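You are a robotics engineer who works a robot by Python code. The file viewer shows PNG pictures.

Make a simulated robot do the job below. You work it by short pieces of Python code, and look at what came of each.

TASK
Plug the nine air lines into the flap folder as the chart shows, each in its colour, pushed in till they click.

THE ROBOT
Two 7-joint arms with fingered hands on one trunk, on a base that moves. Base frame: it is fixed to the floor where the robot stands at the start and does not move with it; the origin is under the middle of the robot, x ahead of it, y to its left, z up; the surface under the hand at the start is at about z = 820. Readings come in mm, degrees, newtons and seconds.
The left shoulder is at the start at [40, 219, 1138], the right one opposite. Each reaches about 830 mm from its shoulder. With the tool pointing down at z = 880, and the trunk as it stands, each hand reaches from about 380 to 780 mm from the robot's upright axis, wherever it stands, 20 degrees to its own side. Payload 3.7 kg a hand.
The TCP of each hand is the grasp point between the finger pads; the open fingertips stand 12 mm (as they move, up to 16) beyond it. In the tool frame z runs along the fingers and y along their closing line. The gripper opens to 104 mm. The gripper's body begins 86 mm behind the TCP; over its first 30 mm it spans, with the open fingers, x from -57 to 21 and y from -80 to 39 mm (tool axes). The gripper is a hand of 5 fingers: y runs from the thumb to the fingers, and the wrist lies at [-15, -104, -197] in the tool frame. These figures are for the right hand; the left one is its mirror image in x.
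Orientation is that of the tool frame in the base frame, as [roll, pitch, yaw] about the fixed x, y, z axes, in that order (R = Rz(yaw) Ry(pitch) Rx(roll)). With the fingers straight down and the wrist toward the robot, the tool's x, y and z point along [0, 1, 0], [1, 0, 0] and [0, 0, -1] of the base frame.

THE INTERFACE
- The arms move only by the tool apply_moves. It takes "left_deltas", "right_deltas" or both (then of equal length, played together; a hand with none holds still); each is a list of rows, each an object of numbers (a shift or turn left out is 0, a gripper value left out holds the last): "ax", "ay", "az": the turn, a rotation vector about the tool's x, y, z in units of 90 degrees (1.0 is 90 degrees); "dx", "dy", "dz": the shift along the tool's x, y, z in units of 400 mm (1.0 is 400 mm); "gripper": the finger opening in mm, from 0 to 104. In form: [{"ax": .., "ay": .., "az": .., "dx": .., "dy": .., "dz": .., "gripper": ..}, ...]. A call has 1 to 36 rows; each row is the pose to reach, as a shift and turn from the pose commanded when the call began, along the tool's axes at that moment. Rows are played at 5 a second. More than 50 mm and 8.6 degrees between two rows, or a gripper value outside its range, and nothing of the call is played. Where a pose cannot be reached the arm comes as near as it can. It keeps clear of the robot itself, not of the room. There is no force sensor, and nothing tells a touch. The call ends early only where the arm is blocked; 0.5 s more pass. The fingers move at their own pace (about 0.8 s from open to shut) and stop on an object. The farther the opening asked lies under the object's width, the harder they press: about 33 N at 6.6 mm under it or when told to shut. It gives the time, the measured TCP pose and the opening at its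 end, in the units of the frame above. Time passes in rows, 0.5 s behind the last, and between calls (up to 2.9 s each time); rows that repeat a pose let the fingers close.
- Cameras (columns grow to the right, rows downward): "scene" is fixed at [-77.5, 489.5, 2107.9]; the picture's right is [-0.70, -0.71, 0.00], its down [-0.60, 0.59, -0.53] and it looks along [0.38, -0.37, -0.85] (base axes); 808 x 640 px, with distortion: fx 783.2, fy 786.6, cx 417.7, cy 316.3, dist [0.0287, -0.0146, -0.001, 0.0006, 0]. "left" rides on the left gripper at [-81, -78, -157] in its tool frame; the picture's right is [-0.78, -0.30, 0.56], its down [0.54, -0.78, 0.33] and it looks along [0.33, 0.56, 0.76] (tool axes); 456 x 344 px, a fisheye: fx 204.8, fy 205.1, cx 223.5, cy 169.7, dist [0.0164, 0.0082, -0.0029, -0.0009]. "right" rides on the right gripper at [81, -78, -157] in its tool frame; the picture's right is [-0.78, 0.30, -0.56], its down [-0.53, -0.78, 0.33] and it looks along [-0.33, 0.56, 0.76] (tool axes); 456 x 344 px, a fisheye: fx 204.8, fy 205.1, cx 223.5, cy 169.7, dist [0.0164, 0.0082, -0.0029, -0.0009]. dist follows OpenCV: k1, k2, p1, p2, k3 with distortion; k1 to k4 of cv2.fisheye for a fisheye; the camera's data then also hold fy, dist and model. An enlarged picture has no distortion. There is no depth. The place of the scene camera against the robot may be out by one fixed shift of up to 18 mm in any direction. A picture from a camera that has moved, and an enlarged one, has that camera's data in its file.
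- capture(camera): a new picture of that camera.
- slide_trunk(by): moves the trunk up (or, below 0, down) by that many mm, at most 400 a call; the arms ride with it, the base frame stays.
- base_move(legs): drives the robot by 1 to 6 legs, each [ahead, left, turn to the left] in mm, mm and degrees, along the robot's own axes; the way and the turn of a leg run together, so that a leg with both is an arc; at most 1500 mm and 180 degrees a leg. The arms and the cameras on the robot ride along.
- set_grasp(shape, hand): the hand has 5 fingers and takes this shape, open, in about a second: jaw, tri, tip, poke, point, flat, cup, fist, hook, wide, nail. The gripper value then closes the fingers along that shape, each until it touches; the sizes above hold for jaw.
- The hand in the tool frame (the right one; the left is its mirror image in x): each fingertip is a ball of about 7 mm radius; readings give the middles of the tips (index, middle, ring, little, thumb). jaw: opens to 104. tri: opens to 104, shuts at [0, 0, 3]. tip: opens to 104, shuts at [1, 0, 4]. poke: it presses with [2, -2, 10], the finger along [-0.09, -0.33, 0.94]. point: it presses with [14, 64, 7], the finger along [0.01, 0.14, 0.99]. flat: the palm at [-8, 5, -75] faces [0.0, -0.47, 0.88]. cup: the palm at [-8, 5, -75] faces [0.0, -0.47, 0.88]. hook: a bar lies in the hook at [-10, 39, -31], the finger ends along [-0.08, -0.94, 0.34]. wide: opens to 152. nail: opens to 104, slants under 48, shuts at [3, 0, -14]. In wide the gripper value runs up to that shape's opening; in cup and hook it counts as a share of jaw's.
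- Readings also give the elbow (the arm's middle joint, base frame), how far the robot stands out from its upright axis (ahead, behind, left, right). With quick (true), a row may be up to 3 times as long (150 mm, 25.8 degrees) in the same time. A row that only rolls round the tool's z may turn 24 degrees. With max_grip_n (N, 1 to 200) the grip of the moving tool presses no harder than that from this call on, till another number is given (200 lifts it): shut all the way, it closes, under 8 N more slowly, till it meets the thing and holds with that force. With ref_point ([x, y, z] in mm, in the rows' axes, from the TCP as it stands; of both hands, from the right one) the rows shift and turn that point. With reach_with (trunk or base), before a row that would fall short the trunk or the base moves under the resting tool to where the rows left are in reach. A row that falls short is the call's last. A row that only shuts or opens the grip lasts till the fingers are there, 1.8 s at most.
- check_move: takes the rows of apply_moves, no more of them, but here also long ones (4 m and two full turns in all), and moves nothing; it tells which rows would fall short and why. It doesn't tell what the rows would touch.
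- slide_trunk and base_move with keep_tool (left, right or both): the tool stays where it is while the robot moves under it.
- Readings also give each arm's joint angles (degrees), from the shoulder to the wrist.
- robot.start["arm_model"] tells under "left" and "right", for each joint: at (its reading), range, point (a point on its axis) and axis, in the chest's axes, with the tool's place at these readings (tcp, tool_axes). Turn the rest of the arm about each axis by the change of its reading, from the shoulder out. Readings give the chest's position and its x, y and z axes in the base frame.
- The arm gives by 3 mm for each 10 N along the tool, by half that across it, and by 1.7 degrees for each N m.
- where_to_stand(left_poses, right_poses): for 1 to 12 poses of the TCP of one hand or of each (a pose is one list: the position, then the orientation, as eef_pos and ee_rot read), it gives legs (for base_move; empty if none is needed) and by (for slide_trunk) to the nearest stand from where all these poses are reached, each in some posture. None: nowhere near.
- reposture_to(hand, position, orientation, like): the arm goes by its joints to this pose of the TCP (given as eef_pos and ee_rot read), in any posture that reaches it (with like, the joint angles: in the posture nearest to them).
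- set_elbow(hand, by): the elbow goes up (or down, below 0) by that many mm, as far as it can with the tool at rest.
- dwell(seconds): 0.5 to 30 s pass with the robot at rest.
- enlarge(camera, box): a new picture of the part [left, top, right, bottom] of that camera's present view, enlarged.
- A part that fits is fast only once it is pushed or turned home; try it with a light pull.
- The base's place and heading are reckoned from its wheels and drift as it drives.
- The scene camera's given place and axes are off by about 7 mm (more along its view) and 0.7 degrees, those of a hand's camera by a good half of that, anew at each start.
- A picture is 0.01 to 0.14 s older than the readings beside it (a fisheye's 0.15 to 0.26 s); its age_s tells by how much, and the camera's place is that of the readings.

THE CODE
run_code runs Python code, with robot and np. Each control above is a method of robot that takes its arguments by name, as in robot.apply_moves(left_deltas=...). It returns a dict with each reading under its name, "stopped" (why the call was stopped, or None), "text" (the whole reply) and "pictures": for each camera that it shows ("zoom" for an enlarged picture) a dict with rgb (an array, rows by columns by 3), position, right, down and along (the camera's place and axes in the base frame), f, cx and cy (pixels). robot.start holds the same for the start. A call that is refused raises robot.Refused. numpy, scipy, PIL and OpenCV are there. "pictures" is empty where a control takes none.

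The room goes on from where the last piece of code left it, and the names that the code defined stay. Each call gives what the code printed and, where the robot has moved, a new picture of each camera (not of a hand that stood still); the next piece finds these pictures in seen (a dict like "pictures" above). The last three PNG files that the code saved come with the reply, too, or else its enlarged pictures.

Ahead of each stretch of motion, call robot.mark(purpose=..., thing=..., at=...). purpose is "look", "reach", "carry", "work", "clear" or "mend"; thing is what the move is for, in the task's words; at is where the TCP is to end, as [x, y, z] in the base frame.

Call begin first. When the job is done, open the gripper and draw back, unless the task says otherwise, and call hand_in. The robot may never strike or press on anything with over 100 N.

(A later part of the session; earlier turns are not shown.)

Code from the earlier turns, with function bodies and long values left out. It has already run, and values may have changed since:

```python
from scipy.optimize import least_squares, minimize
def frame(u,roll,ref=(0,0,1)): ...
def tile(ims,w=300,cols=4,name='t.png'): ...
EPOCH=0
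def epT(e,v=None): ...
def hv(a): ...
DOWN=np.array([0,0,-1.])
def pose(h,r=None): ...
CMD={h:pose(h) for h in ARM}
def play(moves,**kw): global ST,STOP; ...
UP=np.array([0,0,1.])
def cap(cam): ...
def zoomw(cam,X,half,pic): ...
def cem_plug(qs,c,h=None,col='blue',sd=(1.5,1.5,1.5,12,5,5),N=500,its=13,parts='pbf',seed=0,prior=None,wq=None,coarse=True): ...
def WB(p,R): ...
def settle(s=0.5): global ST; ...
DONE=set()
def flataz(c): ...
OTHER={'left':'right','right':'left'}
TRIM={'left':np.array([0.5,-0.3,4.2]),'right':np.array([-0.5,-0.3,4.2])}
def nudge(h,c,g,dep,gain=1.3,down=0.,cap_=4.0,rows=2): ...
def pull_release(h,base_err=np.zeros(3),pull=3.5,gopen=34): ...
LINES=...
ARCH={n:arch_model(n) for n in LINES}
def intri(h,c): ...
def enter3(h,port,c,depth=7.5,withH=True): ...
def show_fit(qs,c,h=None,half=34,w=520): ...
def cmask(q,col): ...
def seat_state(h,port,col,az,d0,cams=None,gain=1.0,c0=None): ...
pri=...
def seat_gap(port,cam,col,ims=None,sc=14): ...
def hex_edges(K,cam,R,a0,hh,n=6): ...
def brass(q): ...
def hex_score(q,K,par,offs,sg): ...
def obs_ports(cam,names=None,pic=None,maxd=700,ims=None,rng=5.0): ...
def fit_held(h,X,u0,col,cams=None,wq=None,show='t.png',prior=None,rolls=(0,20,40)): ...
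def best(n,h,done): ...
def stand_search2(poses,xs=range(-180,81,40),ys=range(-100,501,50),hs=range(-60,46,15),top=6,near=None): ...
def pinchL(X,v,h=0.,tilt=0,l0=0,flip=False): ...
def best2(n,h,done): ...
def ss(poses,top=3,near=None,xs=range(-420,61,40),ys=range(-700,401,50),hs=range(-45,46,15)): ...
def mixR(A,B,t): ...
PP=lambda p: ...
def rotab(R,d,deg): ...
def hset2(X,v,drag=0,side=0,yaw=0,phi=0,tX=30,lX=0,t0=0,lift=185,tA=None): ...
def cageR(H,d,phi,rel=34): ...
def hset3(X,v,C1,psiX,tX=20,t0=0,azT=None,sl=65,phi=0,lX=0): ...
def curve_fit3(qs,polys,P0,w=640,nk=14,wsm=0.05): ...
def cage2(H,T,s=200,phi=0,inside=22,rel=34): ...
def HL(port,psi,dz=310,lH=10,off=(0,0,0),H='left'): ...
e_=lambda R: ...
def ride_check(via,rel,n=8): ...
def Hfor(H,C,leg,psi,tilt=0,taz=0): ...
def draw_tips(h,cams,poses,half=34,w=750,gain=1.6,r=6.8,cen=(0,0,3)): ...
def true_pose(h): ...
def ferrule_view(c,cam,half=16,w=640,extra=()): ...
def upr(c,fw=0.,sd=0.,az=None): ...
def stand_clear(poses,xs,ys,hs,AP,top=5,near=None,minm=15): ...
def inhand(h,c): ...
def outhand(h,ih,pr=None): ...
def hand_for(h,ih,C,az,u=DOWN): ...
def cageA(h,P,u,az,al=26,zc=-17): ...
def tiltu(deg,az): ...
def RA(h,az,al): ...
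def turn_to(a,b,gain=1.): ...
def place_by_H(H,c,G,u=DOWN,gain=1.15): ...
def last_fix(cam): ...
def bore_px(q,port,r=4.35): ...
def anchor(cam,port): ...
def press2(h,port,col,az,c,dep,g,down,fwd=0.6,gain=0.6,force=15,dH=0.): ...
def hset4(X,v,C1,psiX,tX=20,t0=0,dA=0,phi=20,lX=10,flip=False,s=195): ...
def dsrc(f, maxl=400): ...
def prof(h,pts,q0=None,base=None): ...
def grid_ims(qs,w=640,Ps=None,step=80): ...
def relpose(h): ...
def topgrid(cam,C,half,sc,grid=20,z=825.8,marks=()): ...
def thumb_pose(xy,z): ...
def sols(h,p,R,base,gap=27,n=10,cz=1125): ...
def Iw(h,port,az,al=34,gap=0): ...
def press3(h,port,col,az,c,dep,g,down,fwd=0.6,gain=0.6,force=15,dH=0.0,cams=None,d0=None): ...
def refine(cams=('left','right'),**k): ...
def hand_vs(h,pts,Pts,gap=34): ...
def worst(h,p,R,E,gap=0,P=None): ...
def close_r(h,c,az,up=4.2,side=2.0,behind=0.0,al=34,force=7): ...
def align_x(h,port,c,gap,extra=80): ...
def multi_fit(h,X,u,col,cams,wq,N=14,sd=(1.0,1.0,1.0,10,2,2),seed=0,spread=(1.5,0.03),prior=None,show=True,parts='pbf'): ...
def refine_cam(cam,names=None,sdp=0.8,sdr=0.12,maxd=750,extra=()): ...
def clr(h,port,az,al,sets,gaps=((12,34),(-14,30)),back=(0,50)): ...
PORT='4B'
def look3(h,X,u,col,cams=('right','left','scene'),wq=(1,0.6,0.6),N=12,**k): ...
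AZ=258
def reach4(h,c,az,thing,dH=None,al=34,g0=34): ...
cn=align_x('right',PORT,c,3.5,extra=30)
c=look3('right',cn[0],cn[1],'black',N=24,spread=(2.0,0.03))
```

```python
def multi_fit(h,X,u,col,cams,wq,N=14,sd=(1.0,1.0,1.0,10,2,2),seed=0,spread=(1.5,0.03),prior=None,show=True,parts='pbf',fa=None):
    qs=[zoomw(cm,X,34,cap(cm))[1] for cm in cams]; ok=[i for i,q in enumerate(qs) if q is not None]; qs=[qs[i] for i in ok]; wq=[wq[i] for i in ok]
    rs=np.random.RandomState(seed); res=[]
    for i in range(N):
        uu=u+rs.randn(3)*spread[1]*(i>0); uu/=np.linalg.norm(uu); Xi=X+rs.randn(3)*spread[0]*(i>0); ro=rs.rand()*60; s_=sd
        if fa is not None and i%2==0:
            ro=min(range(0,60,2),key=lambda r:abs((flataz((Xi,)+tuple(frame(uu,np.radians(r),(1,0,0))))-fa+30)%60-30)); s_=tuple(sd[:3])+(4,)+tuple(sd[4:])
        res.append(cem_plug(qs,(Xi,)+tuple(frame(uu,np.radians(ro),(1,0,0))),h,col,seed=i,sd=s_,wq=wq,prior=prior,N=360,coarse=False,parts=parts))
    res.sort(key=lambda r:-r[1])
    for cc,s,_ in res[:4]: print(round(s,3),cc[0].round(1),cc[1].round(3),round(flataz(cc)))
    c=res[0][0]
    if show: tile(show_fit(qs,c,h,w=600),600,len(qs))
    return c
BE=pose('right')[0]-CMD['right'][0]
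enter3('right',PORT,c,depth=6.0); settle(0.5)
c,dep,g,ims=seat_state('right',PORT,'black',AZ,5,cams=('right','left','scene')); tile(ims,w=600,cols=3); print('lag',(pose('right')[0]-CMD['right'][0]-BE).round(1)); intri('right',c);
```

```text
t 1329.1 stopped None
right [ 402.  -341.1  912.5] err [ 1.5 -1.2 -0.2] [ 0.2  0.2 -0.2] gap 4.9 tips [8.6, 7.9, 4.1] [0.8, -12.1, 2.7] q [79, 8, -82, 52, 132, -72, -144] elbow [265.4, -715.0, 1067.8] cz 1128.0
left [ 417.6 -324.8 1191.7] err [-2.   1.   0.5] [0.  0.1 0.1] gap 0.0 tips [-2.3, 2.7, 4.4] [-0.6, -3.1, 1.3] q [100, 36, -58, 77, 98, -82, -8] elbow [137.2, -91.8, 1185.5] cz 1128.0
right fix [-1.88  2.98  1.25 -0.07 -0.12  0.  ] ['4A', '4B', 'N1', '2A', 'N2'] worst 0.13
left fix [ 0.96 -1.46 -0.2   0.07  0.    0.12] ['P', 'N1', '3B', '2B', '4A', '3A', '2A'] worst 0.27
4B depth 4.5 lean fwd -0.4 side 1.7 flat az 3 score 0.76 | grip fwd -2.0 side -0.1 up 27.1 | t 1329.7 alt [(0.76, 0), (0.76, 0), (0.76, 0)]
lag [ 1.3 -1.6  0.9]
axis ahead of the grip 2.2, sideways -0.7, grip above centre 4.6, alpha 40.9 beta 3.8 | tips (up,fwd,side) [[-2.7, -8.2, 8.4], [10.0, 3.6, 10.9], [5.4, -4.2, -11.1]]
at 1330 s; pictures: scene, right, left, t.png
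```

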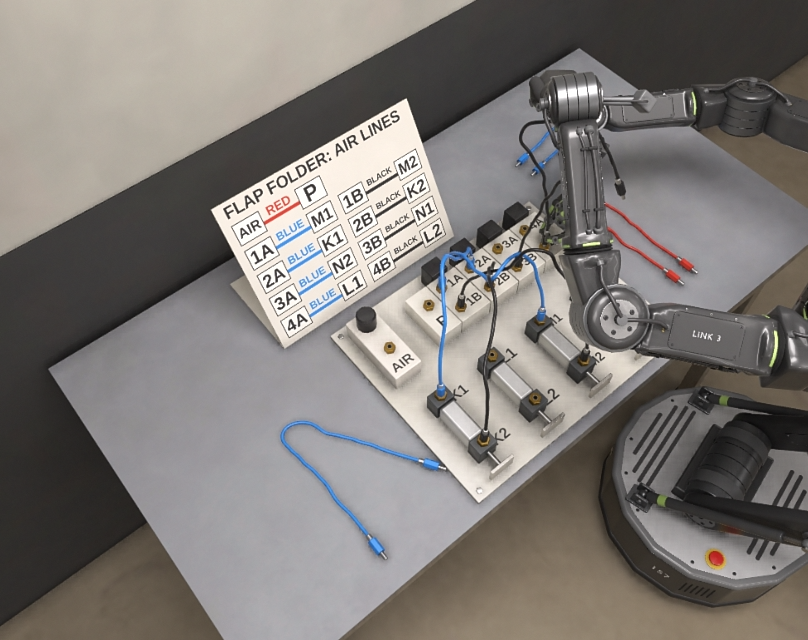

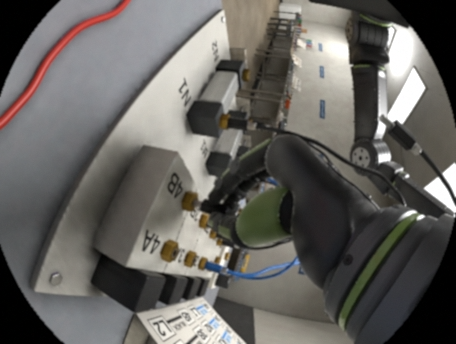

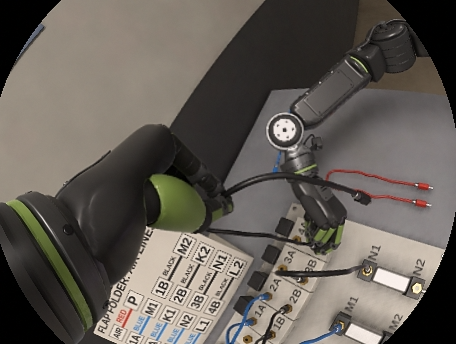

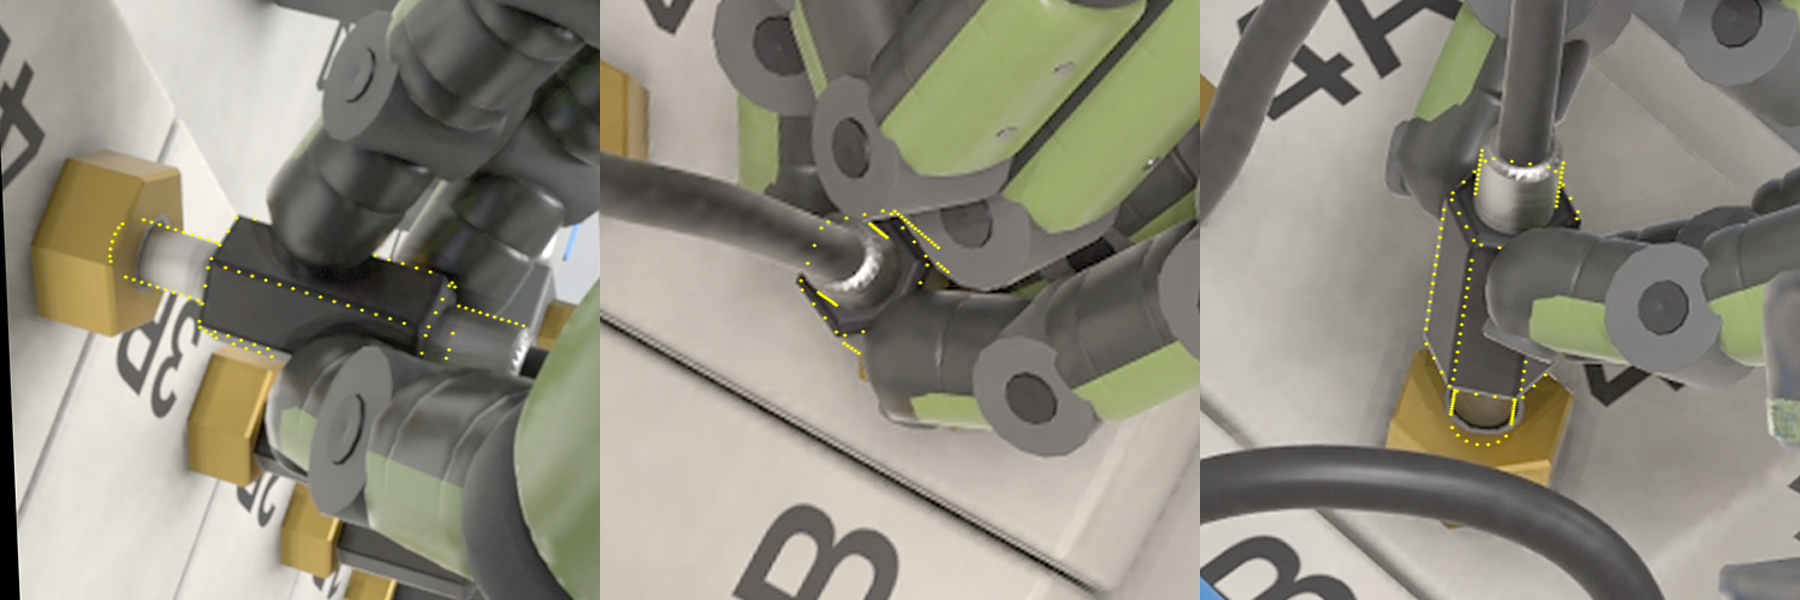

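```python
c,dep,g=press3('right',PORT,'black',AZ,c,dep,g,8.0,fwd=0.8,dH=14,cams=('right','left','scene'),d0=8.7)
```

```text
nudge [-0.5 -0.   0. ] down 8.0
t 1331.0 stopped None
right [ 400.5 -340.1  909.1] err [ 0.4 -1.   4.4] [ 0.3  0.2 -0. ] gap 4.4 tips [7.8, 7.2, 2.8] [-0.7, -12.1, 2.7] q [78, 8, -81, 52, 132, -72, -144] elbow [264.7, -716.3, 1069.5] cz 1127.1
left [ 419.5 -326.3 1177.7] err [-0.1 -0.5  0.5] [0.  0.1 0.1] gap 0.0 tips [-2.3, 2.7, 4.4] [-1.7, -3.8, 4.1] q [98, 36, -58, 79, 97, -80, -7] elbow [137.3, -91.9, 1177.8] cz 1127.1
right fix [-1.84  5.16  1.88  0.04 -0.09 -0.05] ['4A', '4B', 'N1', '3A'] worst 0.2
left fix [ 0.34 -1.46 -0.49  0.07  0.13  0.02] ['N1', '2B', '4A', '3A', '2A'] worst 0.11
4B depth 12.7 lean fwd 0.7 side 0.9 flat az 8 score 0.78 | grip fwd -6.9 side -1.9 up 20.2 | t 1331.6 alt [(0.78, 1), (0.78, 1), (0.78, 1)]
lag [ 0.2 -1.7  5.5]
axis ahead of the grip 6.8, sideways 1.4, grip above centre 5.9, alpha 41.7 beta 3.0 | tips (up,fwd,side) [[0.3, -13.4, 5.8], [11.1, -2.1, 9.0], [7.7, -7.8, -13.1]]
at 1334 s; pictures: scene, right, left, t.png
```

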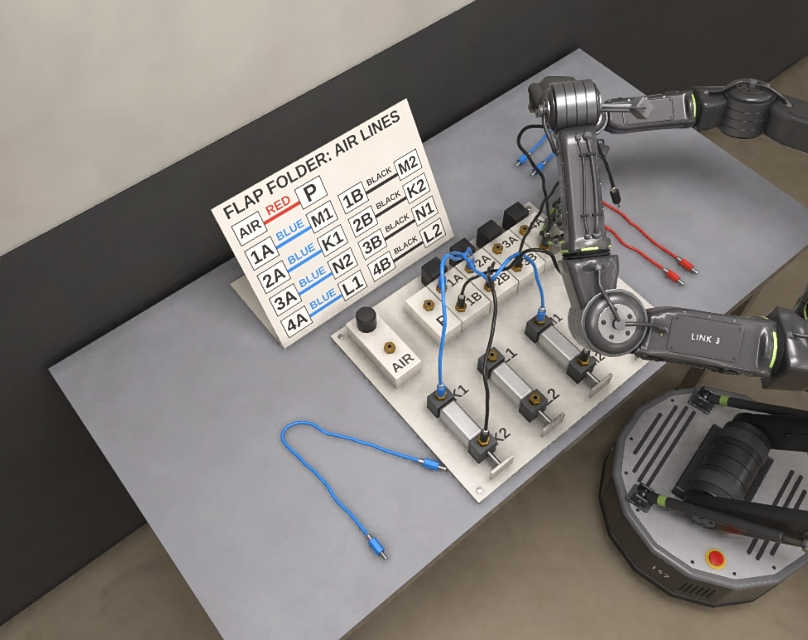

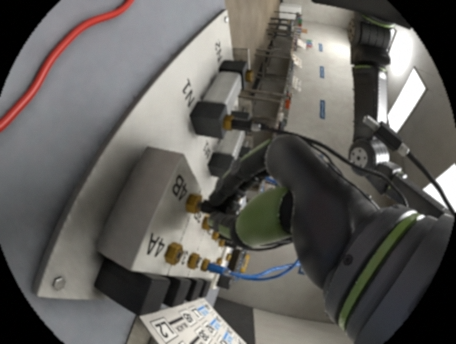

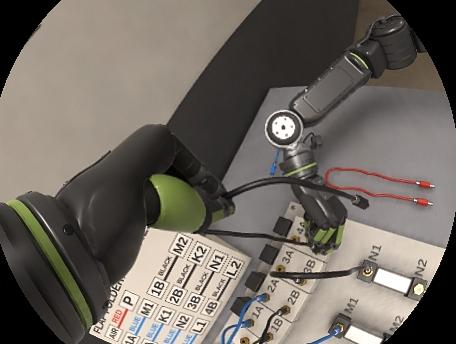

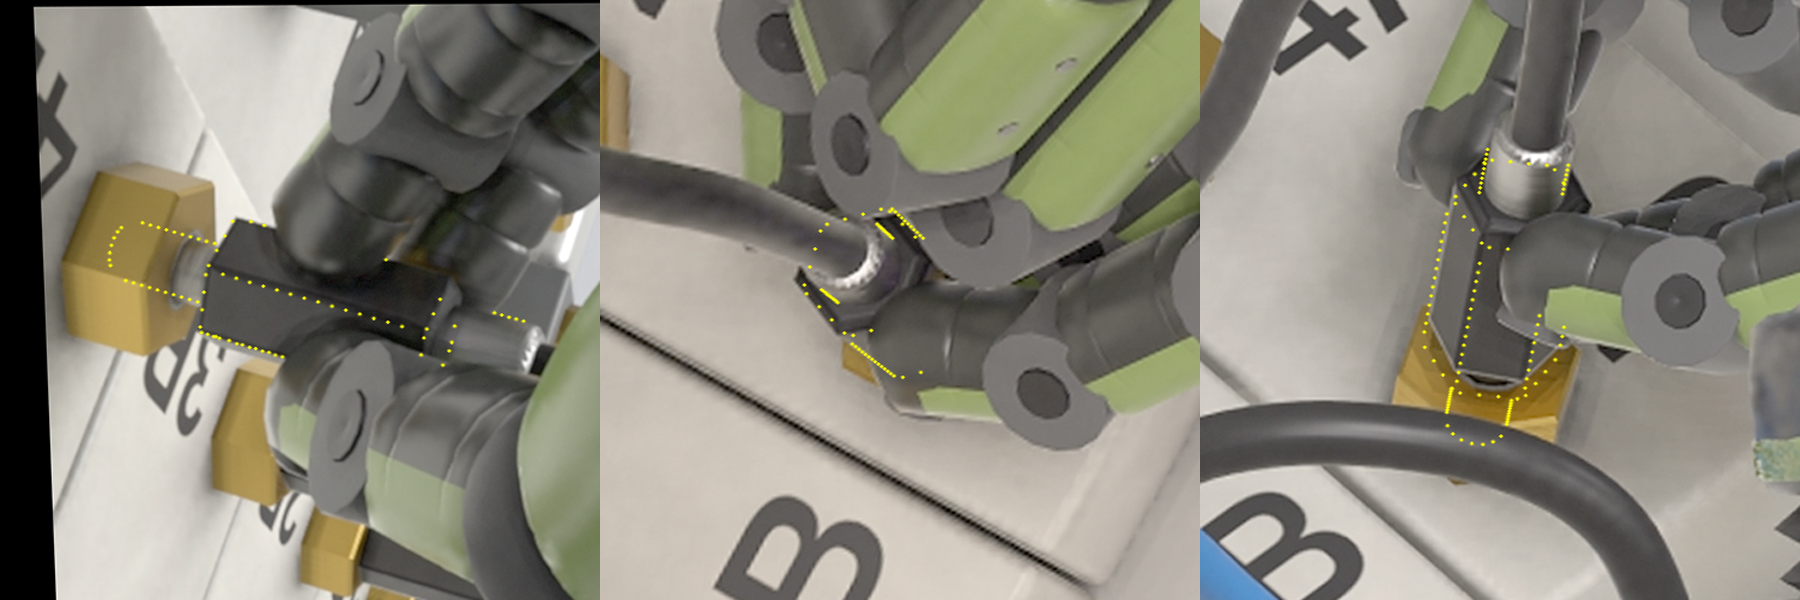

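```python
dsrc(pri); dsrc(cem_plug)
```

```text
<lambda> (Cc, Rr)
  0.05 Cc 27 Rr None None s2 None None s2 0 t3 [] * + None None s2 2 t2 [] K 2 [] - hh - 0.15 / 2 ** * RET
cem_plug (qs, c, h=None, col='blue', sd=(1.5, 1.5, 1.5, 12, 5, 5), N=500, its=13, parts='pbf', seed=0, prior=None, wq=None, coarse=True)
  np .random .RandomState seed ()/1 ->rs; np .array c 0 [] float ()/2 ->C; np .array c 1 None binary_slice ()/1 .T ->A;
  np .diag np .array sd float ()/2 2 ** ()/1 ->('cov', 'qs'); get_iter q swap l0 swap get_iter for_iter ->q; np .linalg .norm proj q C q 'right' [] + ()/2 proj q C ()/2 - ()/1 list_append jump_backward end_for ->ppm; ->q; wq copy to_bool pop_jump_if_tr 1 l1 len qs ()/1 * ->wq;
  range its ()/1 get_iter for_iter ->it;
  it 8 bool(<) pop_jump_if_fa l0 (0.9, 0.9, 0.7, 0.5, 0.5, 0.35, 0.35, 0.25) list_extend it [] jump_forward 0.16 ->s;
  coarse to_bool pop_jump_if_tr min s 0.3 ()/2 ->s;
  it 5 bool(<) pop_jump_if_fa coarse to_bool pop_jump_if_fa 0.3 jump_forward 1.0 ->we;
  rs .multivariate_normal np .zeros 6 ()/1 ('cov', 'N') ()/3 ->x; 0 x 0 store_subscr
  A Rot .from_rotvec x None None s2 3 None s2 t2 [] True ('degrees',) ()/2 .as_matrix ()/0 @ ->Rr; C x None None s2 None 3 s2 t2 [] A .T @ + ->Cc; 0 ->tot; 0 ->wt;
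  zip qs ppm wq ()/3 get_iter for_iter unpack_sequenc ->q; ->m; ->w_;
  plug_edges C l1 A .T list_extend q 'position' [] list_append None list_append parts list_append ()/6 8 True ('n', 'kinds') c2 ()/1 unpack_sequenc ->P; ->T; ->W; ->K;
  h to_bool pop_jump_if_fa finger_mask q h P ()/3 ->k; P k [] T k [] W k [] K k [] t4 unpack_sequenc ->P; ->T; ->W; ->K;
  len P ()/1 0 bool(==) pop_jump_if_fa jump_backward
  proj q P ()/2 ->uv0; proj q P 0.1 T * + ()/2 uv0 - ->t; t np .linalg .norm t 1 ('axis',) ()/2 None None s2 None t2 [] 1e-12 + /= ->t; np .stack t None None s2 1 t2 [] neg t None None s2 0 t2 [] l2 1 ()/2 ->nrm;
  nrm np .sign proj q C ()/2 uv0 - nrm * .sum 1 ()/1 ()/1 None None s2 None t2 [] *= ->nrm;
  P C - A @ Rr .transpose 0 2 1 ()/3 @ Cc None None s2 None t2 [] + ->X;
  proj q X .reshape -1 3 ()/2 ()/2 .reshape N -1 2 ()/3 .astype np .float32 ()/1 ->uv; round max s m * 0.9 ()/2 1 ()/2 ->sg; gstack q sg ()/2 unpack_sequenc ->gx; ->gy; uv (Ellipsis, 0) [] .copy ()/0 uv (Ellipsis, 1) [] .copy ()/0 ->V; ->U;
  cv2 .remap gx U V cv2 .INTER_LINEAR ()/4 nrm None None s2 0 None t3 [] * cv2 .remap gy U V cv2 .INTER_LINEAR ()/4 nrm None None s2 1 None t3 [] * + ->g;
  np .tanh np .linalg .norm g 2 ('axis',) ()/2 np .where K 2 == 0.3 0.6 ()/3 / ()/1 we * ->e;
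  colmap q col sg ()/3 unpack_sequenc ->cx; ->cy; e col 'black' bool(!=) pop_jump_if_fa 1.5 jump_forward q .get 'cw' 0.4 ()/2 K 1 == * cv2 .remap cx U V cv2 .INTER_LINEAR ()/4 nrm None None s2 0 t2 [] * cv2 .remap cy U V cv2 .INTER_LINEAR ()/4 nrm None None s2 1 t2 [] * + * + ->e;
  tot w_ e W * .sum 1 ()/1 * + ->tot; wt w_ W .sum ()/0 * += ->wt; jump_backward
  end_for
  tot wt / ->sc;
  prior to_bool pop_jump_if_fa sc prior Cc Rr ()/2 - ->sc;
  np .argsort sc neg ()/1 None N 12 // binary_slice ->el; np .log len el ()/1 0.5 + ()/1 np .log np .arange 1 len el ()/1 1 + ()/2 ()/1 - ->w; w w .sum ()/0 /= ->w; w x el [] @ ->mu;
  x el [] mu - ->dx; 0.4 cov * 0.6 dx .T w * dx @ 0.5 np .outer mu mu ()/2 * + * + ->cov;
  ('C', 'A') mu None 3 binary_slice @ + ->('C', 'A'); Rot .from_rotvec mu 3 None binary_slice True ('degrees',) ()/2 .as_matrix ()/0 @ ->A; jump_backward
  end_for
  ('C', 'A') None None s2 0 t2 [] A None None s2 1 t2 [] A None None s2 2 t2 [] t4 float sc el 0 [] [] ()/1 np .sqrt np .diag cov ()/1 ()/1 t3 RET
  swap
  swap ->q; reraise
at 1334 s; pictures: none, as the robot has not moved
```

```python
def seat2(h,port,col,az,d0,fa,cams=('right','left','scene'),wq=None,dd=(0,-0.8,0.8,-1.8,1.8)):
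    refine(cams); K=PP(port); wq=wq or [1]+[0.6]*(len(cams)-1)
    def pr_(Cc,Rr):
        u=Rr[:,:,0]; t=(K[2]-min(d0,13)*0.5-Cc[:,2])/u[:,2]; e=(Cc+u*t[:,None]-K)[:,:2]
        return 0.02*(e**2).sum(1)/0.45**2+0.01*(u[:,:2]**2).sum(1)/0.06**2
    qs=[zoomw(cm,K+UP*(27-d0),34,cap(cm))[1] for cm in cams]; wq=[w for w,q in zip(wq,qs) if q is not None]; qs=[q for q in qs if q is not None]; res=[]
    for i,(d,df) in enumerate([(d,df) for d in dd for df in (0,-7,7)]):
        Xi=K+UP*(27-d0-d); ro=min(range(0,60,1),key=lambda r:abs((flataz((Xi,)+tuple(frame(DOWN,np.radians(r),(1,0,0))))-fa-df+30)%60-30))
        res.append(cem_plug(qs,(Xi,)+tuple(frame(DOWN,np.radians(ro),(1,0,0))),h,col,seed=i,sd=(0.7,0.5,0.5,4,1.5,1.5),wq=wq,prior=pr_,N=300,coarse=False,parts='pbf' if d0<6 else 'bf'))
    res.sort(key=lambda r:-r[1]); c,s,_=res[0]; D=-hv(az); S=np.cross(UP,D); dep=-(c[0]+27*c[1]-K)[2]
    pt,Rt=true_pose(h); g=pt+Rt@TRIM[h]-K
    print('%s depth %.1f lean fwd %.1f side %.1f flat %.0f score %.2f | grip fwd %.1f side %.1f up %.1f'%(port,dep,np.degrees(c[1]@D),np.degrees(c[1]@S),flataz(c),s,g@D,g@S,g[2]),'alt',[(round(r[1],2),round(-(r[0][0]+27*r[0][1]-K)[2],1)) for r in res[1:6]])
    tile(show_fit(qs,c,h,w=600),600,len(qs)); print('lag',(pose(h)[0]-CMD[h][0]-BE).round(1)); intri(h,c); return c,dep,g
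def press4(h,port,col,az,c,dep,g,down,d0,fwd=0.6,gain=0.6,force=15,dH=0.0,cams=('right','left','scene')):
    rows=max(2,int(np.ceil(abs(down)/3))+1); pts=nudge(h,c,g,dep,gain,down,rows=rows); Re,_=epT(EPOCH)
    pts=[(p+Re.T@(-hv(az))*fwd*(i+1)/len(pts),R) for i,(p,R) in enumerate(pts)]
    robot.mark(purpose='work',thing='press the plug home in '+port,at=pts[-1][0].tolist()); mv={h:(pts,0)}
    if dH:
        Hh=OTHER[h]; mv[Hh]=([(CMD[Hh][0]-UP*dH*(i+1)/len(pts),CMD[Hh][1]) for i in range(len(pts))],None)
    play(mv,max_grip_n=force); settle(0.5)
    return seat2(h,port,col,az,d0,flataz(c),cams)
c,dep,g=seat2('right',PORT,'black',AZ,8.8,3)
```

```text
right fix [-1.72  5.23  2.31 -0.11 -0.09 -0.03] ['4A', '4B', 'N1', '3B', '2A', 'N2'] worst 0.23
left fix [ 0.15 -1.41 -0.7   0.06  0.1   0.03] ['N1', '2B', '4A', '3A', '2A'] worst 0.12
4B depth 9.3 lean fwd 0.1 side 0.6 flat 7 score 0.80 | grip fwd -2.2 side 0.8 up 22.1 alt [(0.8, np.float64(9.3)), (0.8, np.float64(9.3)), (0.8, np.float64(9.3)), (0.8, np.float64(9.3)), (0.8, np.float64(9.3))]
lag [ 0.2 -1.7  5.5]
axis ahead of the grip 2.2, sideways -0.6, grip above centre 4.4, alpha 41.2 beta 2.8 | tips (up,fwd,side) [[-1.3, -8.8, 7.9], [9.7, 2.4, 11.0], [6.1, -3.2, -11.1]]
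at 1334 s; pictures: t.png
```

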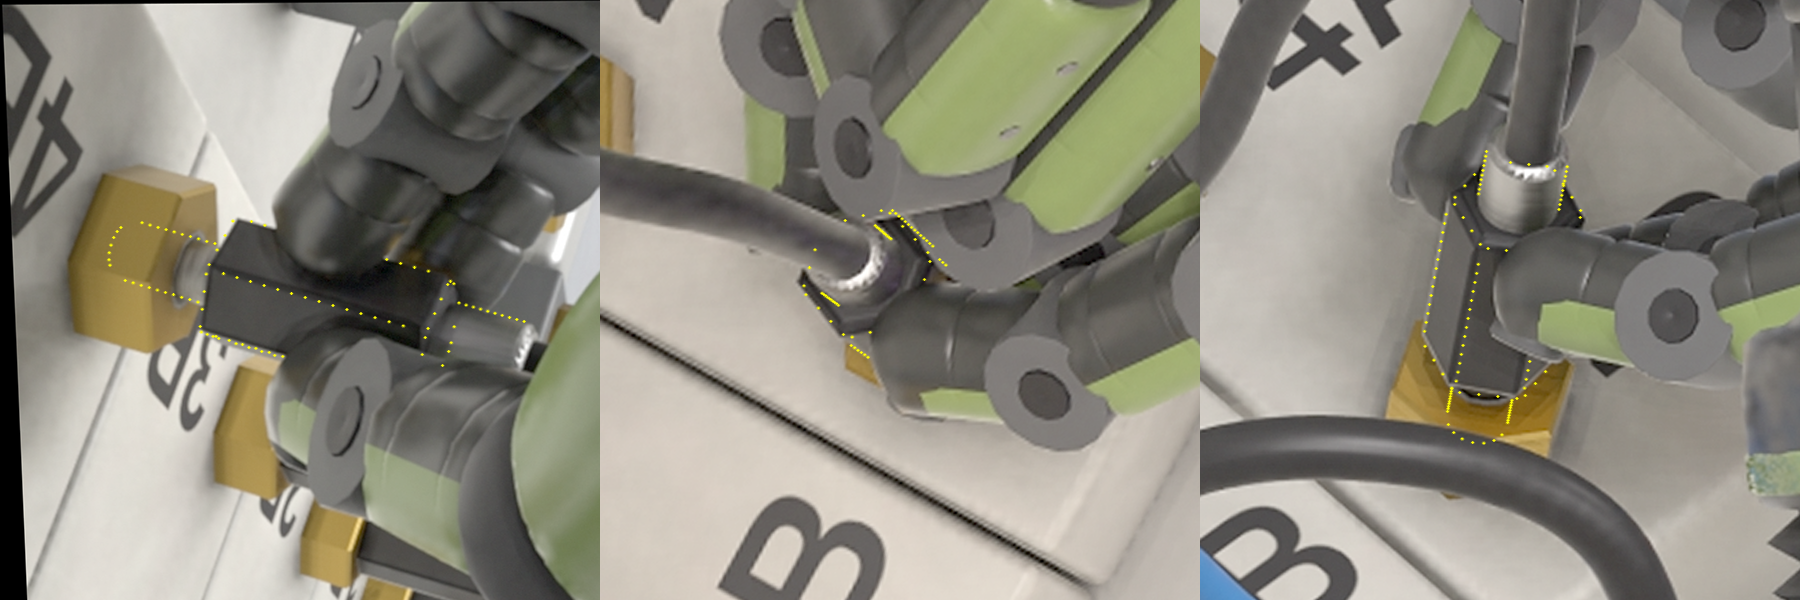

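```python
c,dep,g=press4('right',PORT,'black',AZ,c,dep,g,9.6,14.3,fwd=0.9,force=23,dH=5)
```

```text
nudge [-0.2  0.1  0. ] down 9.6
t 1335.4 stopped None
right [ 400.  -340.6  901.4] err [-0.2 -2.4  6.3] [ 0.4 -0.  -0.2] gap 4.4 tips [8.6, 5.7, 3.3] [-1.0, -10.0, 2.3] q [78, 7, -81, 52, 132, -72, -145] elbow [267.1, -713.1, 1063.2] cz 1127.7
left [ 418.9 -325.8 1172.1] err [-0.7  0.  -0.1] [0.1 0.2 0.1] gap 0.0 tips [-2.3, 2.7, 4.4] [-1.7, -3.8, 4.1] q [98, 37, -58, 80, 97, -80, -7] elbow [132.7, -86.8, 1174.6] cz 1127.7
right fix [-2.91  3.67  0.5   0.01 -0.09  0.03] ['4B', 'N1', '3B', '2A', 'N2'] worst 0.22
left fix [ 0.43 -1.1  -0.62  0.11  0.02  0.1 ] ['3B', '2B', '4A', '3A', '2A'] worst 0.16
4B depth 14.6 lean fwd -1.2 side 0.1 flat 59 score 0.83 | grip fwd -2.1 side 0.4 up 15.7 alt [(0.83, np.float64(14.6)), (0.83, np.float64(14.6)), (0.83, np.float64(14.6)), (0.83, np.float64(14.6)), (0.82, np.float64(14.5))]
lag [-0.4 -3.   7.4]
axis ahead of the grip 2.4, sideways -0.2, grip above centre 3.2, alpha 39.8 beta 2.4 | tips (up,fwd,side) [[-3.4, -8.9, 5.9], [10.1, 3.7, 10.3], [5.2, -3.5, -9.4]]
at 1336 s; pictures: scene, right, left, t.png
```

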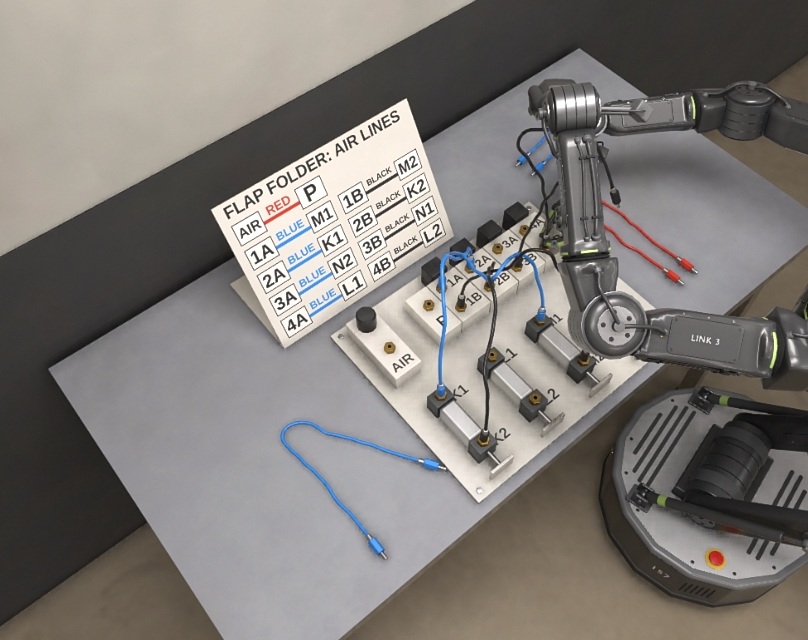

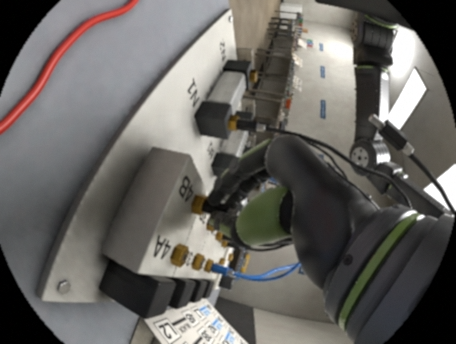

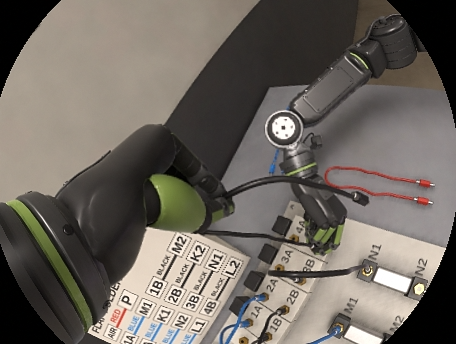

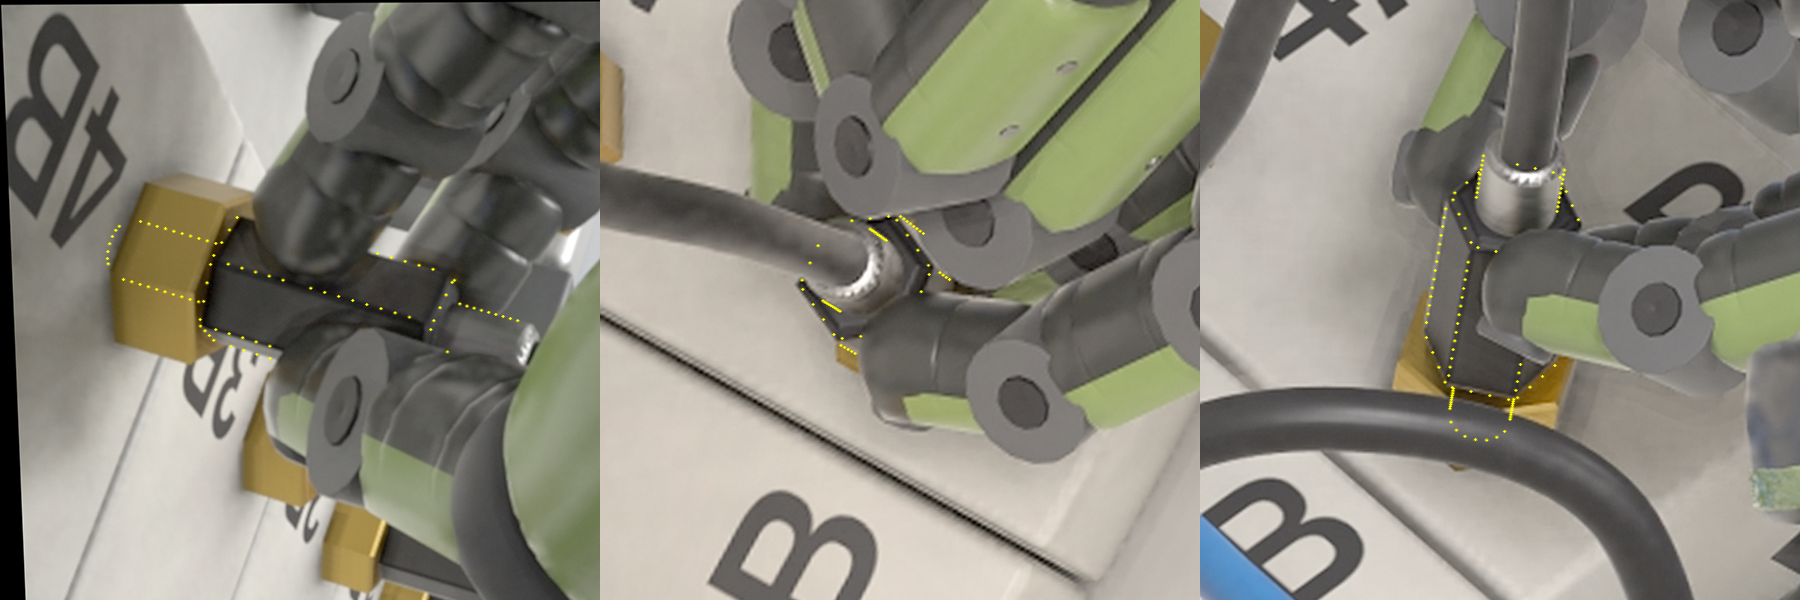

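```python
p,R=CMD['right']; play({'right':([(p-UP*2.0,R)],0)})
pull_release('right',BE); settle(0.5)
c,dep,g=seat2('right',PORT,'black',AZ,14.3,flataz(c))
ims2=[]; seat_gap(PORT,'right','black',ims2); seat_gap('3B','right','black',ims2); seat_gap('N1','right','black',ims2); tile(ims2,w=400,cols=4,name='t2.png')
```

```text
t 1336.6 stopped None
right [ 400.1 -340.8  901.1] err [-0.1 -2.6  8. ] [ 0.4 -0.2 -0.2] gap 4.4 tips [8.6, 5.7, 3.3] [-1.0, -10.0, 2.3] q [77, 7, -81, 51, 132, -72, -145] elbow [263.8, -712.4, 1060.8] cz 1126.1
t 1338.3 stopped None
right [ 399.7 -342.8  904.6] err [-0.1 -1.4  0.4] [-0.   0.1 -0.2] gap 29.4 tips [10.0, 21.7, 3.9] [0.0, -24.9, 3.4] q [78, 8, -81, 53, 131, -72, -144] elbow [262.1, -715.7, 1062.0] cz 1127.0
right fix [-2.86  4.6   1.58 -0.05 -0.09 -0.  ] ['4A', '4B', 'N1', '3A', '2A', 'N2'] worst 0.18
left fix [ 0.25 -1.43 -1.6   0.02  0.09  0.14] ['N1', '3B', '2B', '4A', '3A', '2A'] worst 0.17
4B depth 14.7 lean fwd 1.1 side 0.2 flat 57 score 0.79 | grip fwd -4.4 side -0.1 up 18.6 alt [(0.79, np.float64(14.7)), (0.79, np.float64(14.7)), (0.79, np.float64(14.7)), (0.79, np.float64(14.7)), (0.78, np.float64(14.6))]
lag [-0.4 -1.8  1.4]
axis ahead of the grip 3.9, sideways -0.0, grip above centre 6.4, alpha 42.4 beta 2.4 | tips (up,fwd,side) [[-1.5, -9.6, 24.2], [12.1, 2.3, 25.3], [7.6, -4.9, -24.5]]
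4B right gap 7.67 edge 8.3
3B right gap 1.05 edge 9.5
N1 right gap 7.59 edge 8.9
at 1339 s; pictures: scene, right, t.png, t2.png
```

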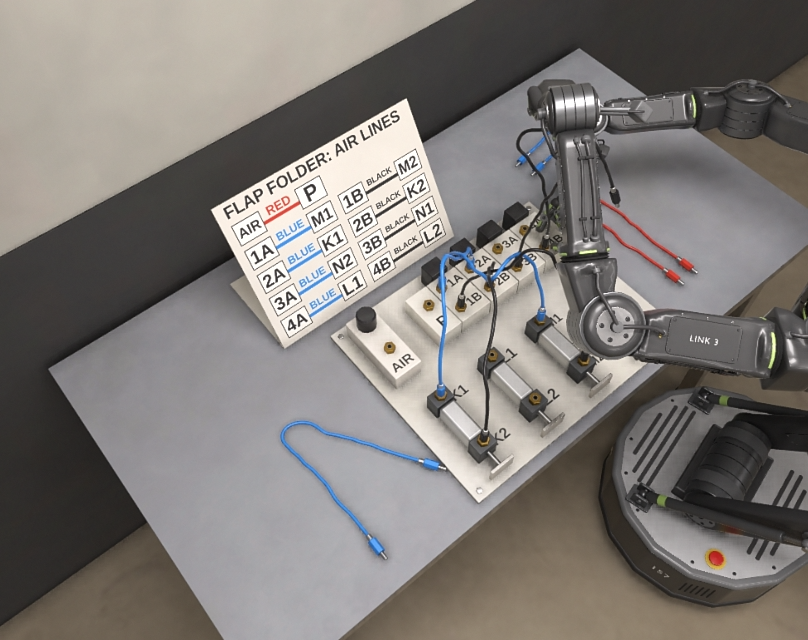

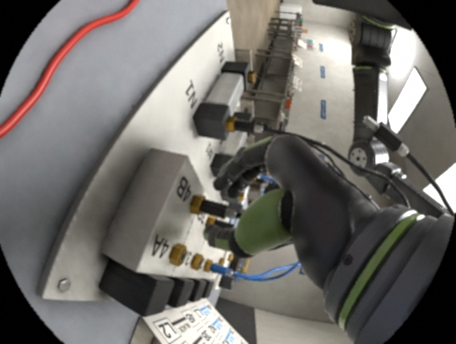

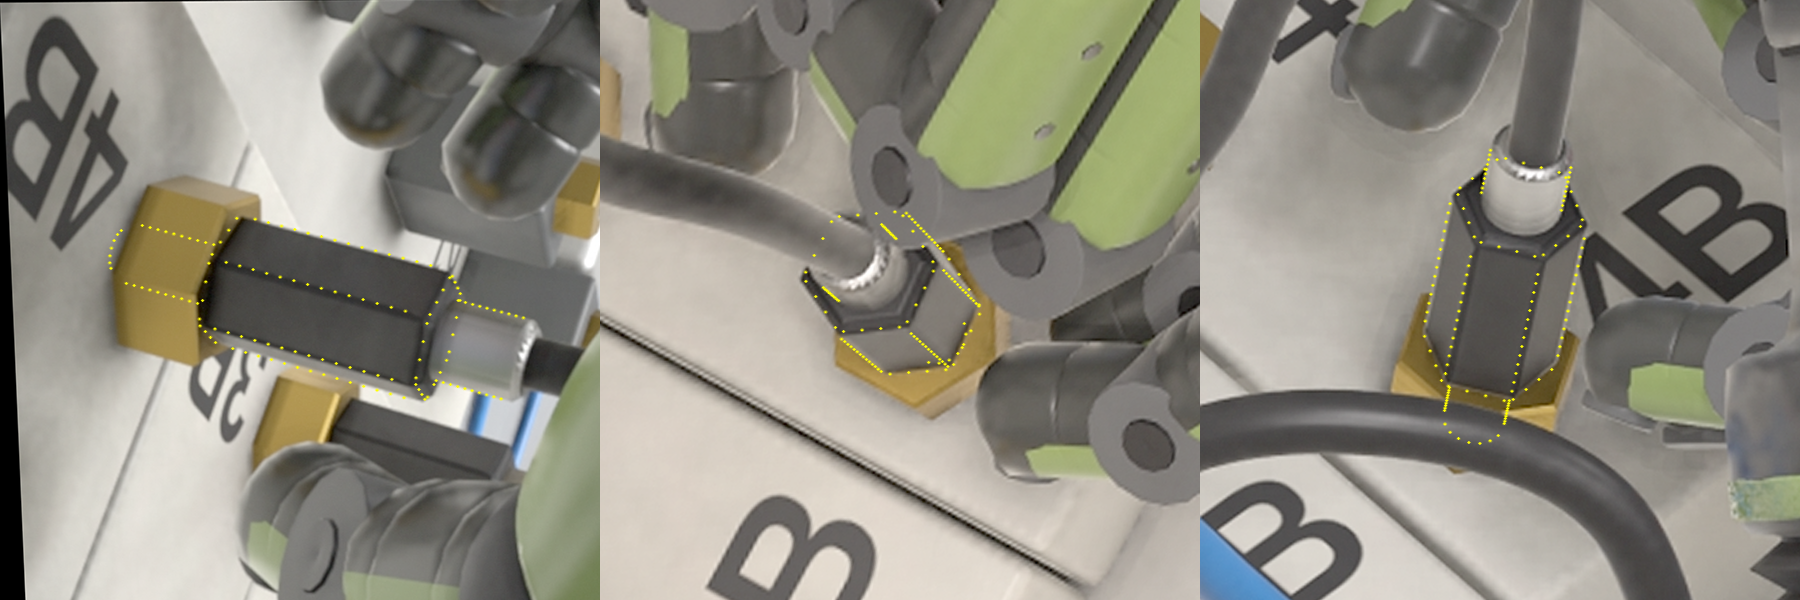

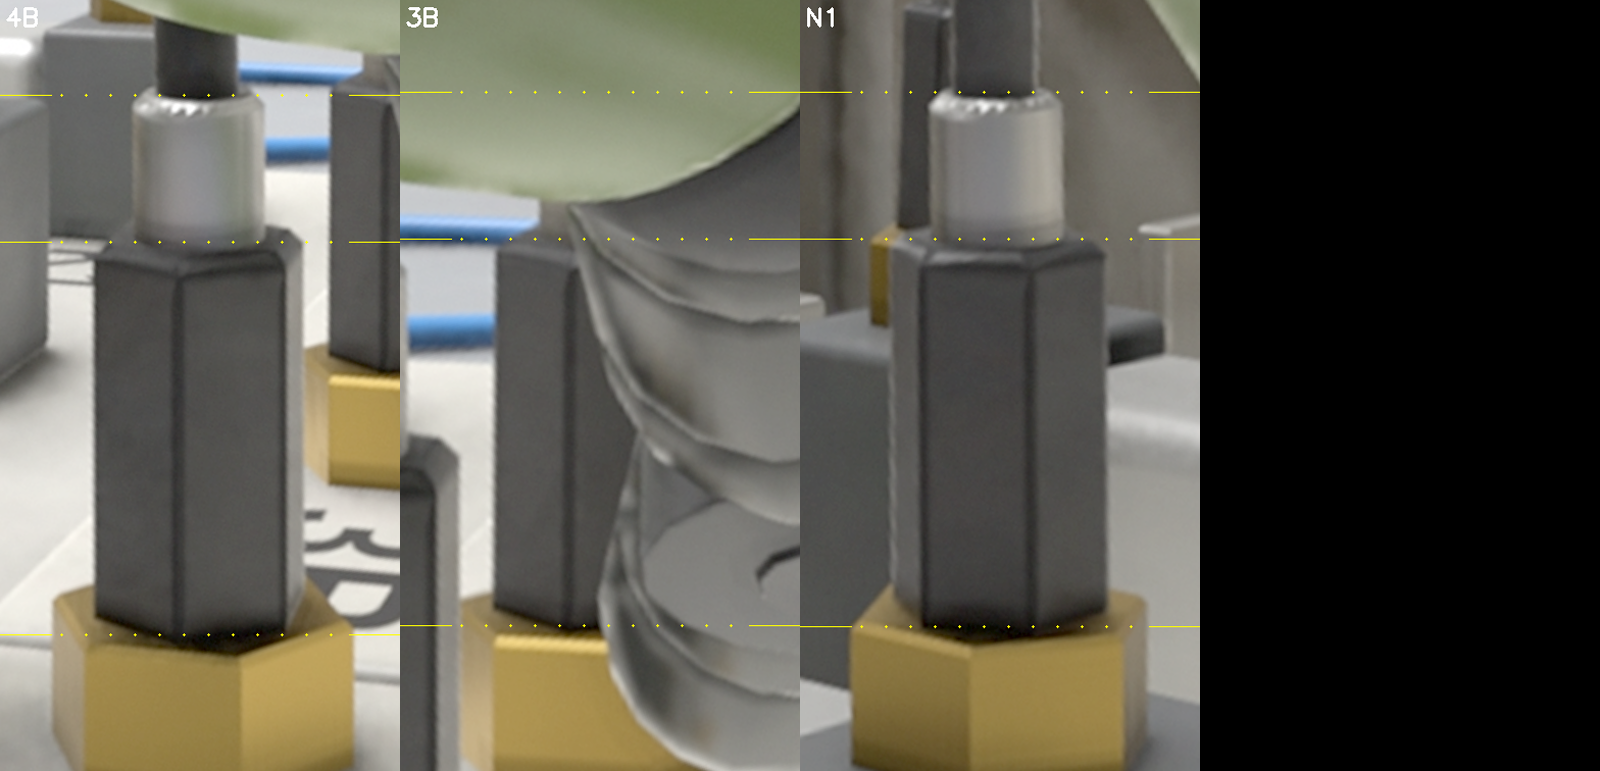

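```python
DONE.add('4B')
from scipy.spatial import cKDTree
NS=80; LF=473.; DS=LF/NS; EI=700.  # N mm^2
sN=np.arange(1,NS)*DS; K0=np.exp(-0.5*((sN-LF/2)/24)**2); K0*=np.radians(175)/K0.sum()   # rest angle per joint
def rod_init(P_):
    P_=np.asarray(P_,float); Lc=np.r_[0,np.cumsum(np.linalg.norm(np.diff(P_,axis=0),axis=1))]; t=np.linspace(0,Lc[-1],NS+1)
    return np.c_[[np.interp(t,Lc,P_[:,k]) for k in range(3)]].T
def flex(P_):
    i=np.where(P_[:,2]>921)[0]; return P_[i[0]:i[-1]+1]
def rod_energy(Xs,cons,dia=9.0,obst=None):
    G=np.zeros_like(Xs); E=0
    d=np.diff(Xs,axis=1); l=np.linalg.norm(d,axis=2); t=d/l[...,None]
    ks=6.0; E+=0.5*ks*((l-DS)**2).sum(); f=ks*(l-DS)[...,None]*t; G[:,1:]+=f; G[:,:-1]-=f
    dt=t[:,1:]-t[:,:-1]; th=np.sqrt((dt**2).sum(2)+1e-5); kb=EI/DS; E+=0.5*kb*((th-K0)**2).sum()
    gd=kb*((th-K0)/th)[...,None]*dt; gt=np.zeros_like(t); gt[:,1:]+=gd; gt[:,:-1]-=gd
    F=[]
    for (r,i,p,u,kp) in cons:   # rod, node, place, tangent(toward higher index)
        if p is not None:
            e=Xs[r,i]-p; E+=0.5*kp*e@e; G[r,i]+=kp*e; F.append(kp*e)
        if u is not None:
            j=min(i,NS-1); e=t[r,j]-u; E+=kb*e@e; gt[r,j]+=2*kb*e
    gd=(gt-(gt*t).sum(2)[...,None]*t)/l[...,None]; G[:,1:]+=gd; G[:,:-1]-=gd
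    wz=2e-4*DS; E+=wz*Xs[...,2].sum(); G[...,2]+=wz
    P_=Xs.reshape(-1,3); pr=cKDTree(P_).query_pairs(dia,output_type='ndarray'); pr=pr[(pr[:,0]//(NS+1))!=(pr[:,1]//(NS+1))]
    Gf=G.reshape(-1,3)
    if len(pr):
        v=P_[pr[:,0]]-P_[pr[:,1]]; dd=np.linalg.norm(v,axis=1); kc=0.6; E+=0.5*kc*((dia-dd)**2).sum(); f=(-kc*(dia-dd)/dd)[:,None]*v
        np.add.at(Gf,pr[:,0],f); np.add.at(Gf,pr[:,1],-f)
    return E,G,F
def rod_solve(Xs,cons,it=500,maxstep=3.0):
    sh=Xs.shape; x=Xs.ravel().copy()
    for k in range(max(1,it//60)):
        s=minimize(lambda x:(lambda r:(r[0],r[1].ravel()))(rod_energy(x.reshape(sh),cons)),x,jac=True,method='L-BFGS-B',bounds=list(zip(x-maxstep,x+maxstep)),options=dict(maxiter=60,maxcor=20)); x=s.x
    return x.reshape(sh)
def ends(r,m,which=(0,1)):
    o=[]
    if 0 in which: o.append((r,0,PP(LINES[m][0])+UP*36,UP,6.0))
    if 1 in which: o.append((r,NS,PP(LINES[m][1])+UP*36,DOWN,6.0))
    return o
import time; print(LINES)
names=list('abefh'); Xs=np.array([rod_init(flex(ARCH[m])) for m in names]); cons=sum([ends(r,m) for r,m in enumerate(names)],[])
t0=time.time(); Xe=rod_solve(Xs,cons,1800); print(time.time()-t0)
for r,m in enumerate(names): print(m,Xs[r,::10].round().astype(int).tolist()); print(' ',Xe[r,::10].round().astype(int).tolist())
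```

```text
{'a': ('2A', 'K1', 'blue'), 'b': ('2B', 'K2', 'black'), 'c': ('4A', 'L1', 'blue'), 'd': ('4B', 'L2', 'black'), 'e': ('1A', 'M1', 'blue'), 'f': ('1B', 'M2', 'black'), 'g': ('3A', 'N2', 'blue'), 'h': ('3B', 'N1', 'black'), 'i': ('AIR', 'P', 'red')}
5.65265679359436
a [[482, -199, 923], [474, -164, 968], [447, -135, 1014], [435, -94, 1056], [424, -54, 1096], [381, -15, 1085], [350, 14, 1043], [339, 27, 984], [334, 33, 924]]
  [[482, -199, 920], [471, -180, 973], [449, -139, 1010], [427, -94, 1042], [418, -59, 1086], [385, -20, 1074], [357, 9, 1031], [339, 28, 978], [332, 34, 920]]
b [[429, -192, 925], [420, -166, 976], [398, -140, 1023], [364, -117, 1066], [332, -79, 1089], [300, -39, 1060], [271, 2, 1030], [241, 27, 988], [225, 41, 933]]
  [[427, -195, 920], [419, -181, 977], [399, -151, 1023], [372, -114, 1060], [333, -74, 1071], [296, -33, 1053], [263, 2, 1019], [235, 31, 976], [222, 44, 920]]
e [[490, -130, 923], [480, -128, 986], [435, -121, 1030], [379, -101, 1056], [344, -92, 1107], [348, -141, 1097], [350, -179, 1045], [329, -199, 988], [316, -203, 925]]
  [[488, -128, 920], [477, -126, 978], [447, -120, 1028], [406, -109, 1069], [363, -104, 1104], [344, -149, 1081], [329, -178, 1032], [316, -198, 978], [311, -205, 920]]
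f [[434, -123, 928], [422, -110, 988], [387, -114, 1037], [351, -129, 1086], [318, -156, 1130], [273, -176, 1095], [237, -190, 1047], [216, -198, 989], [203, -193, 928]]
  [[434, -123, 920], [420, -123, 977], [388, -126, 1026], [350, -130, 1072], [312, -153, 1104], [269, -175, 1079], [237, -185, 1031], [212, -193, 978], [201, -195, 920]]
h [[423, -269, 927], [415, -273, 986], [404, -281, 1044], [395, -281, 1103], [358, -293, 1143], [324, -307, 1099], [317, -315, 1041], [304, -326, 983], [301, -327, 923]]
  [[421, -266, 920], [417, -269, 979], [407, -275, 1037], [394, -283, 1094], [359, -292, 1134], [326, -308, 1094], [314, -316, 1037], [304, -322, 979], [300, -325, 920]]
at 1339 s; pictures: none, as the robot has not moved
```

```python
print(pose('left'),pose('right'))
print(WB)
import types
fs=[k for k,v in globals().items() if isinstance(v,types.FunctionType)]
print(len(fs),fs)
```

```text
(array([ 419.7, -325.9, 1172.2]), array([[ 0.72776278,  0.6758586 ,  0.11651818],
       [ 0.68580895, -0.71586487, -0.1311624 ],
       [-0.00523596,  0.17536432, -0.98448968]])) (array([ 399.7, -342.6,  904.5]), array([[-0.11937945, -0.97380957,  0.19350312],
       [-0.65044748,  0.22395692,  0.72578328],
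       [-0.75011107, -0.03922001, -0.66014784]]))
<function WB at 0x7f5ca5a88e00>
257 ['zoom', 'proj', 'ray', 'onz', 'tri', 'topview', 'zoomat', 'rect', 'findhole', 'least_squares', 'minimize', 'map_coordinates', 'gaussian_filter', 'frame', 'plug_edges', 'grads', 'escore', 'overlay', 'lying', 'fit_lying', 'tile', 'escore_batch', 'strip', 'axes', 'epT', 'corr', 'res0', 'portpos', 'res1', 'rotm', 'fk', 'Ry', 'Rz', 'ik_all', 'ik_best', 'hv', 'ori', 'rpy', 'pose', 'drawpts', 'base_now', 'path', 'rows_of', 'simik', 'check', 'brief', 'play', 'go', 'cp', 'toW', 'toB', 'cap', 'zoomw', 'obs_ports', 'obs_plug', 'fit_ball', 'obs_tips', 'BA', 'refresh_plugs', 'grasp_pose', 'fit_plug3', 'gstack', 'finger_mask', 'cem_plug', 'show_fit', 'inhand', 'guess', 'hover_pose', 'snap', 'flow', 'oriA', 'bluemask', 'distance_transform_edt', 'samp', 'plot3', 'meas_lying', 'tri_pose', 'relocate', 'drive', 'scD', 'colmap', 'ontable', 'refine_cam', 'true_pose', 'aim', 'tri_poseW', 'held', 'plug_pose', 'WB', 'slerp', 'settle', 'camlow', 'lying_fit', 'logheld', 'port_gap', 'toBoard', 'fit_click', 'tri_at', 'descend', 'skel', 'topR', 'hand_spheres', 'arm_spheres', 'sdist', 'simE', 'both', 'fit_hang', 'cmask', 'coarse_find', 'flataz', 'blob', 'spath', 'stretch', 'pinch_pose', 'inpinch', 'hinge_point', 'align_targets', 'report', 'cam_in_tool', 'shift_both', 'refine', 'px', 'look_seat', 'grip_pose', 'lower_in', 'approach', 'close_on', 'finger_balls', 'enter', 'rolled', 'tri_close', 'tri_push', 'seat_state', 'nudge', 'pull_release', 'arch_model', 'pen', 'static_gap', 'I_spheres', 'port_cost', 'lru_cache', 'tube_mask', 'fit_tube', 'draw_tube', 'recost', 'table', 'trace', 'margins', 'stand_search', 'Ipose', 'nail_target', 'look_tips', 'f', 'handover_poses', 'Hins', 'rel_now', 'top_pinch', 'tube_cost', 'march',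 'views', 'cage_pose', 'legs', 'Hover', 'drive_check', 'clear_check', 'wait_pose', 'hang_pts', 'hang_check', 'still_fit', 'tri_pose3', 'intri', 'close3', 'align3', 'enter3', 'regrip', 'press_step', 'firm', 'handover_set', 'lean', 'relb', 'fit_arch', 'plane_of', 'by_eye', 'lift_line', '_show_fit', 'on_ray', 'reach3', 'fit_held', 'rim_view', 'pri', 'upright', 'seat_gap', 'tilt_pose3', 'press_home', 'resamp', 'pick', 'hex_edges', 'brass', 'hex_score', 'best', '_obs_holes', 'stand_search2', 'pinchL', 'best2', 'ss', 'mixR', 'PP', 'rotab', 'hset2', 'cageR', 'hset3', 'curve_fit3', 'cage2', 'HL', 'e_', 'ride_check', 'Hfor', 'draw_tips', 'ferrule_view', 'upr', 'stand_clear', 'outhand', 'hand_for', 'cageA', 'tiltu', 'RA', 'turn_to', 'place_by_H', 'last_fix', 'bore_px', 'anchor', 'press2', 'hset4', 'dsrc', 'prof', 'grid_ims', 'relpose', 'topgrid', 'thumb_pose', 'sols', 'Iw', 'press3', 'hand_vs', 'worst', 'close_r', 'align_x', 'multi_fit', 'clr', 'look3', 'reach4', 'seat2', 'press4', 'rod_init', 'flex', 'rod_energy', 'rod_solve', 'ends']
at 1339 s; pictures: none, as the robot has not moved
```

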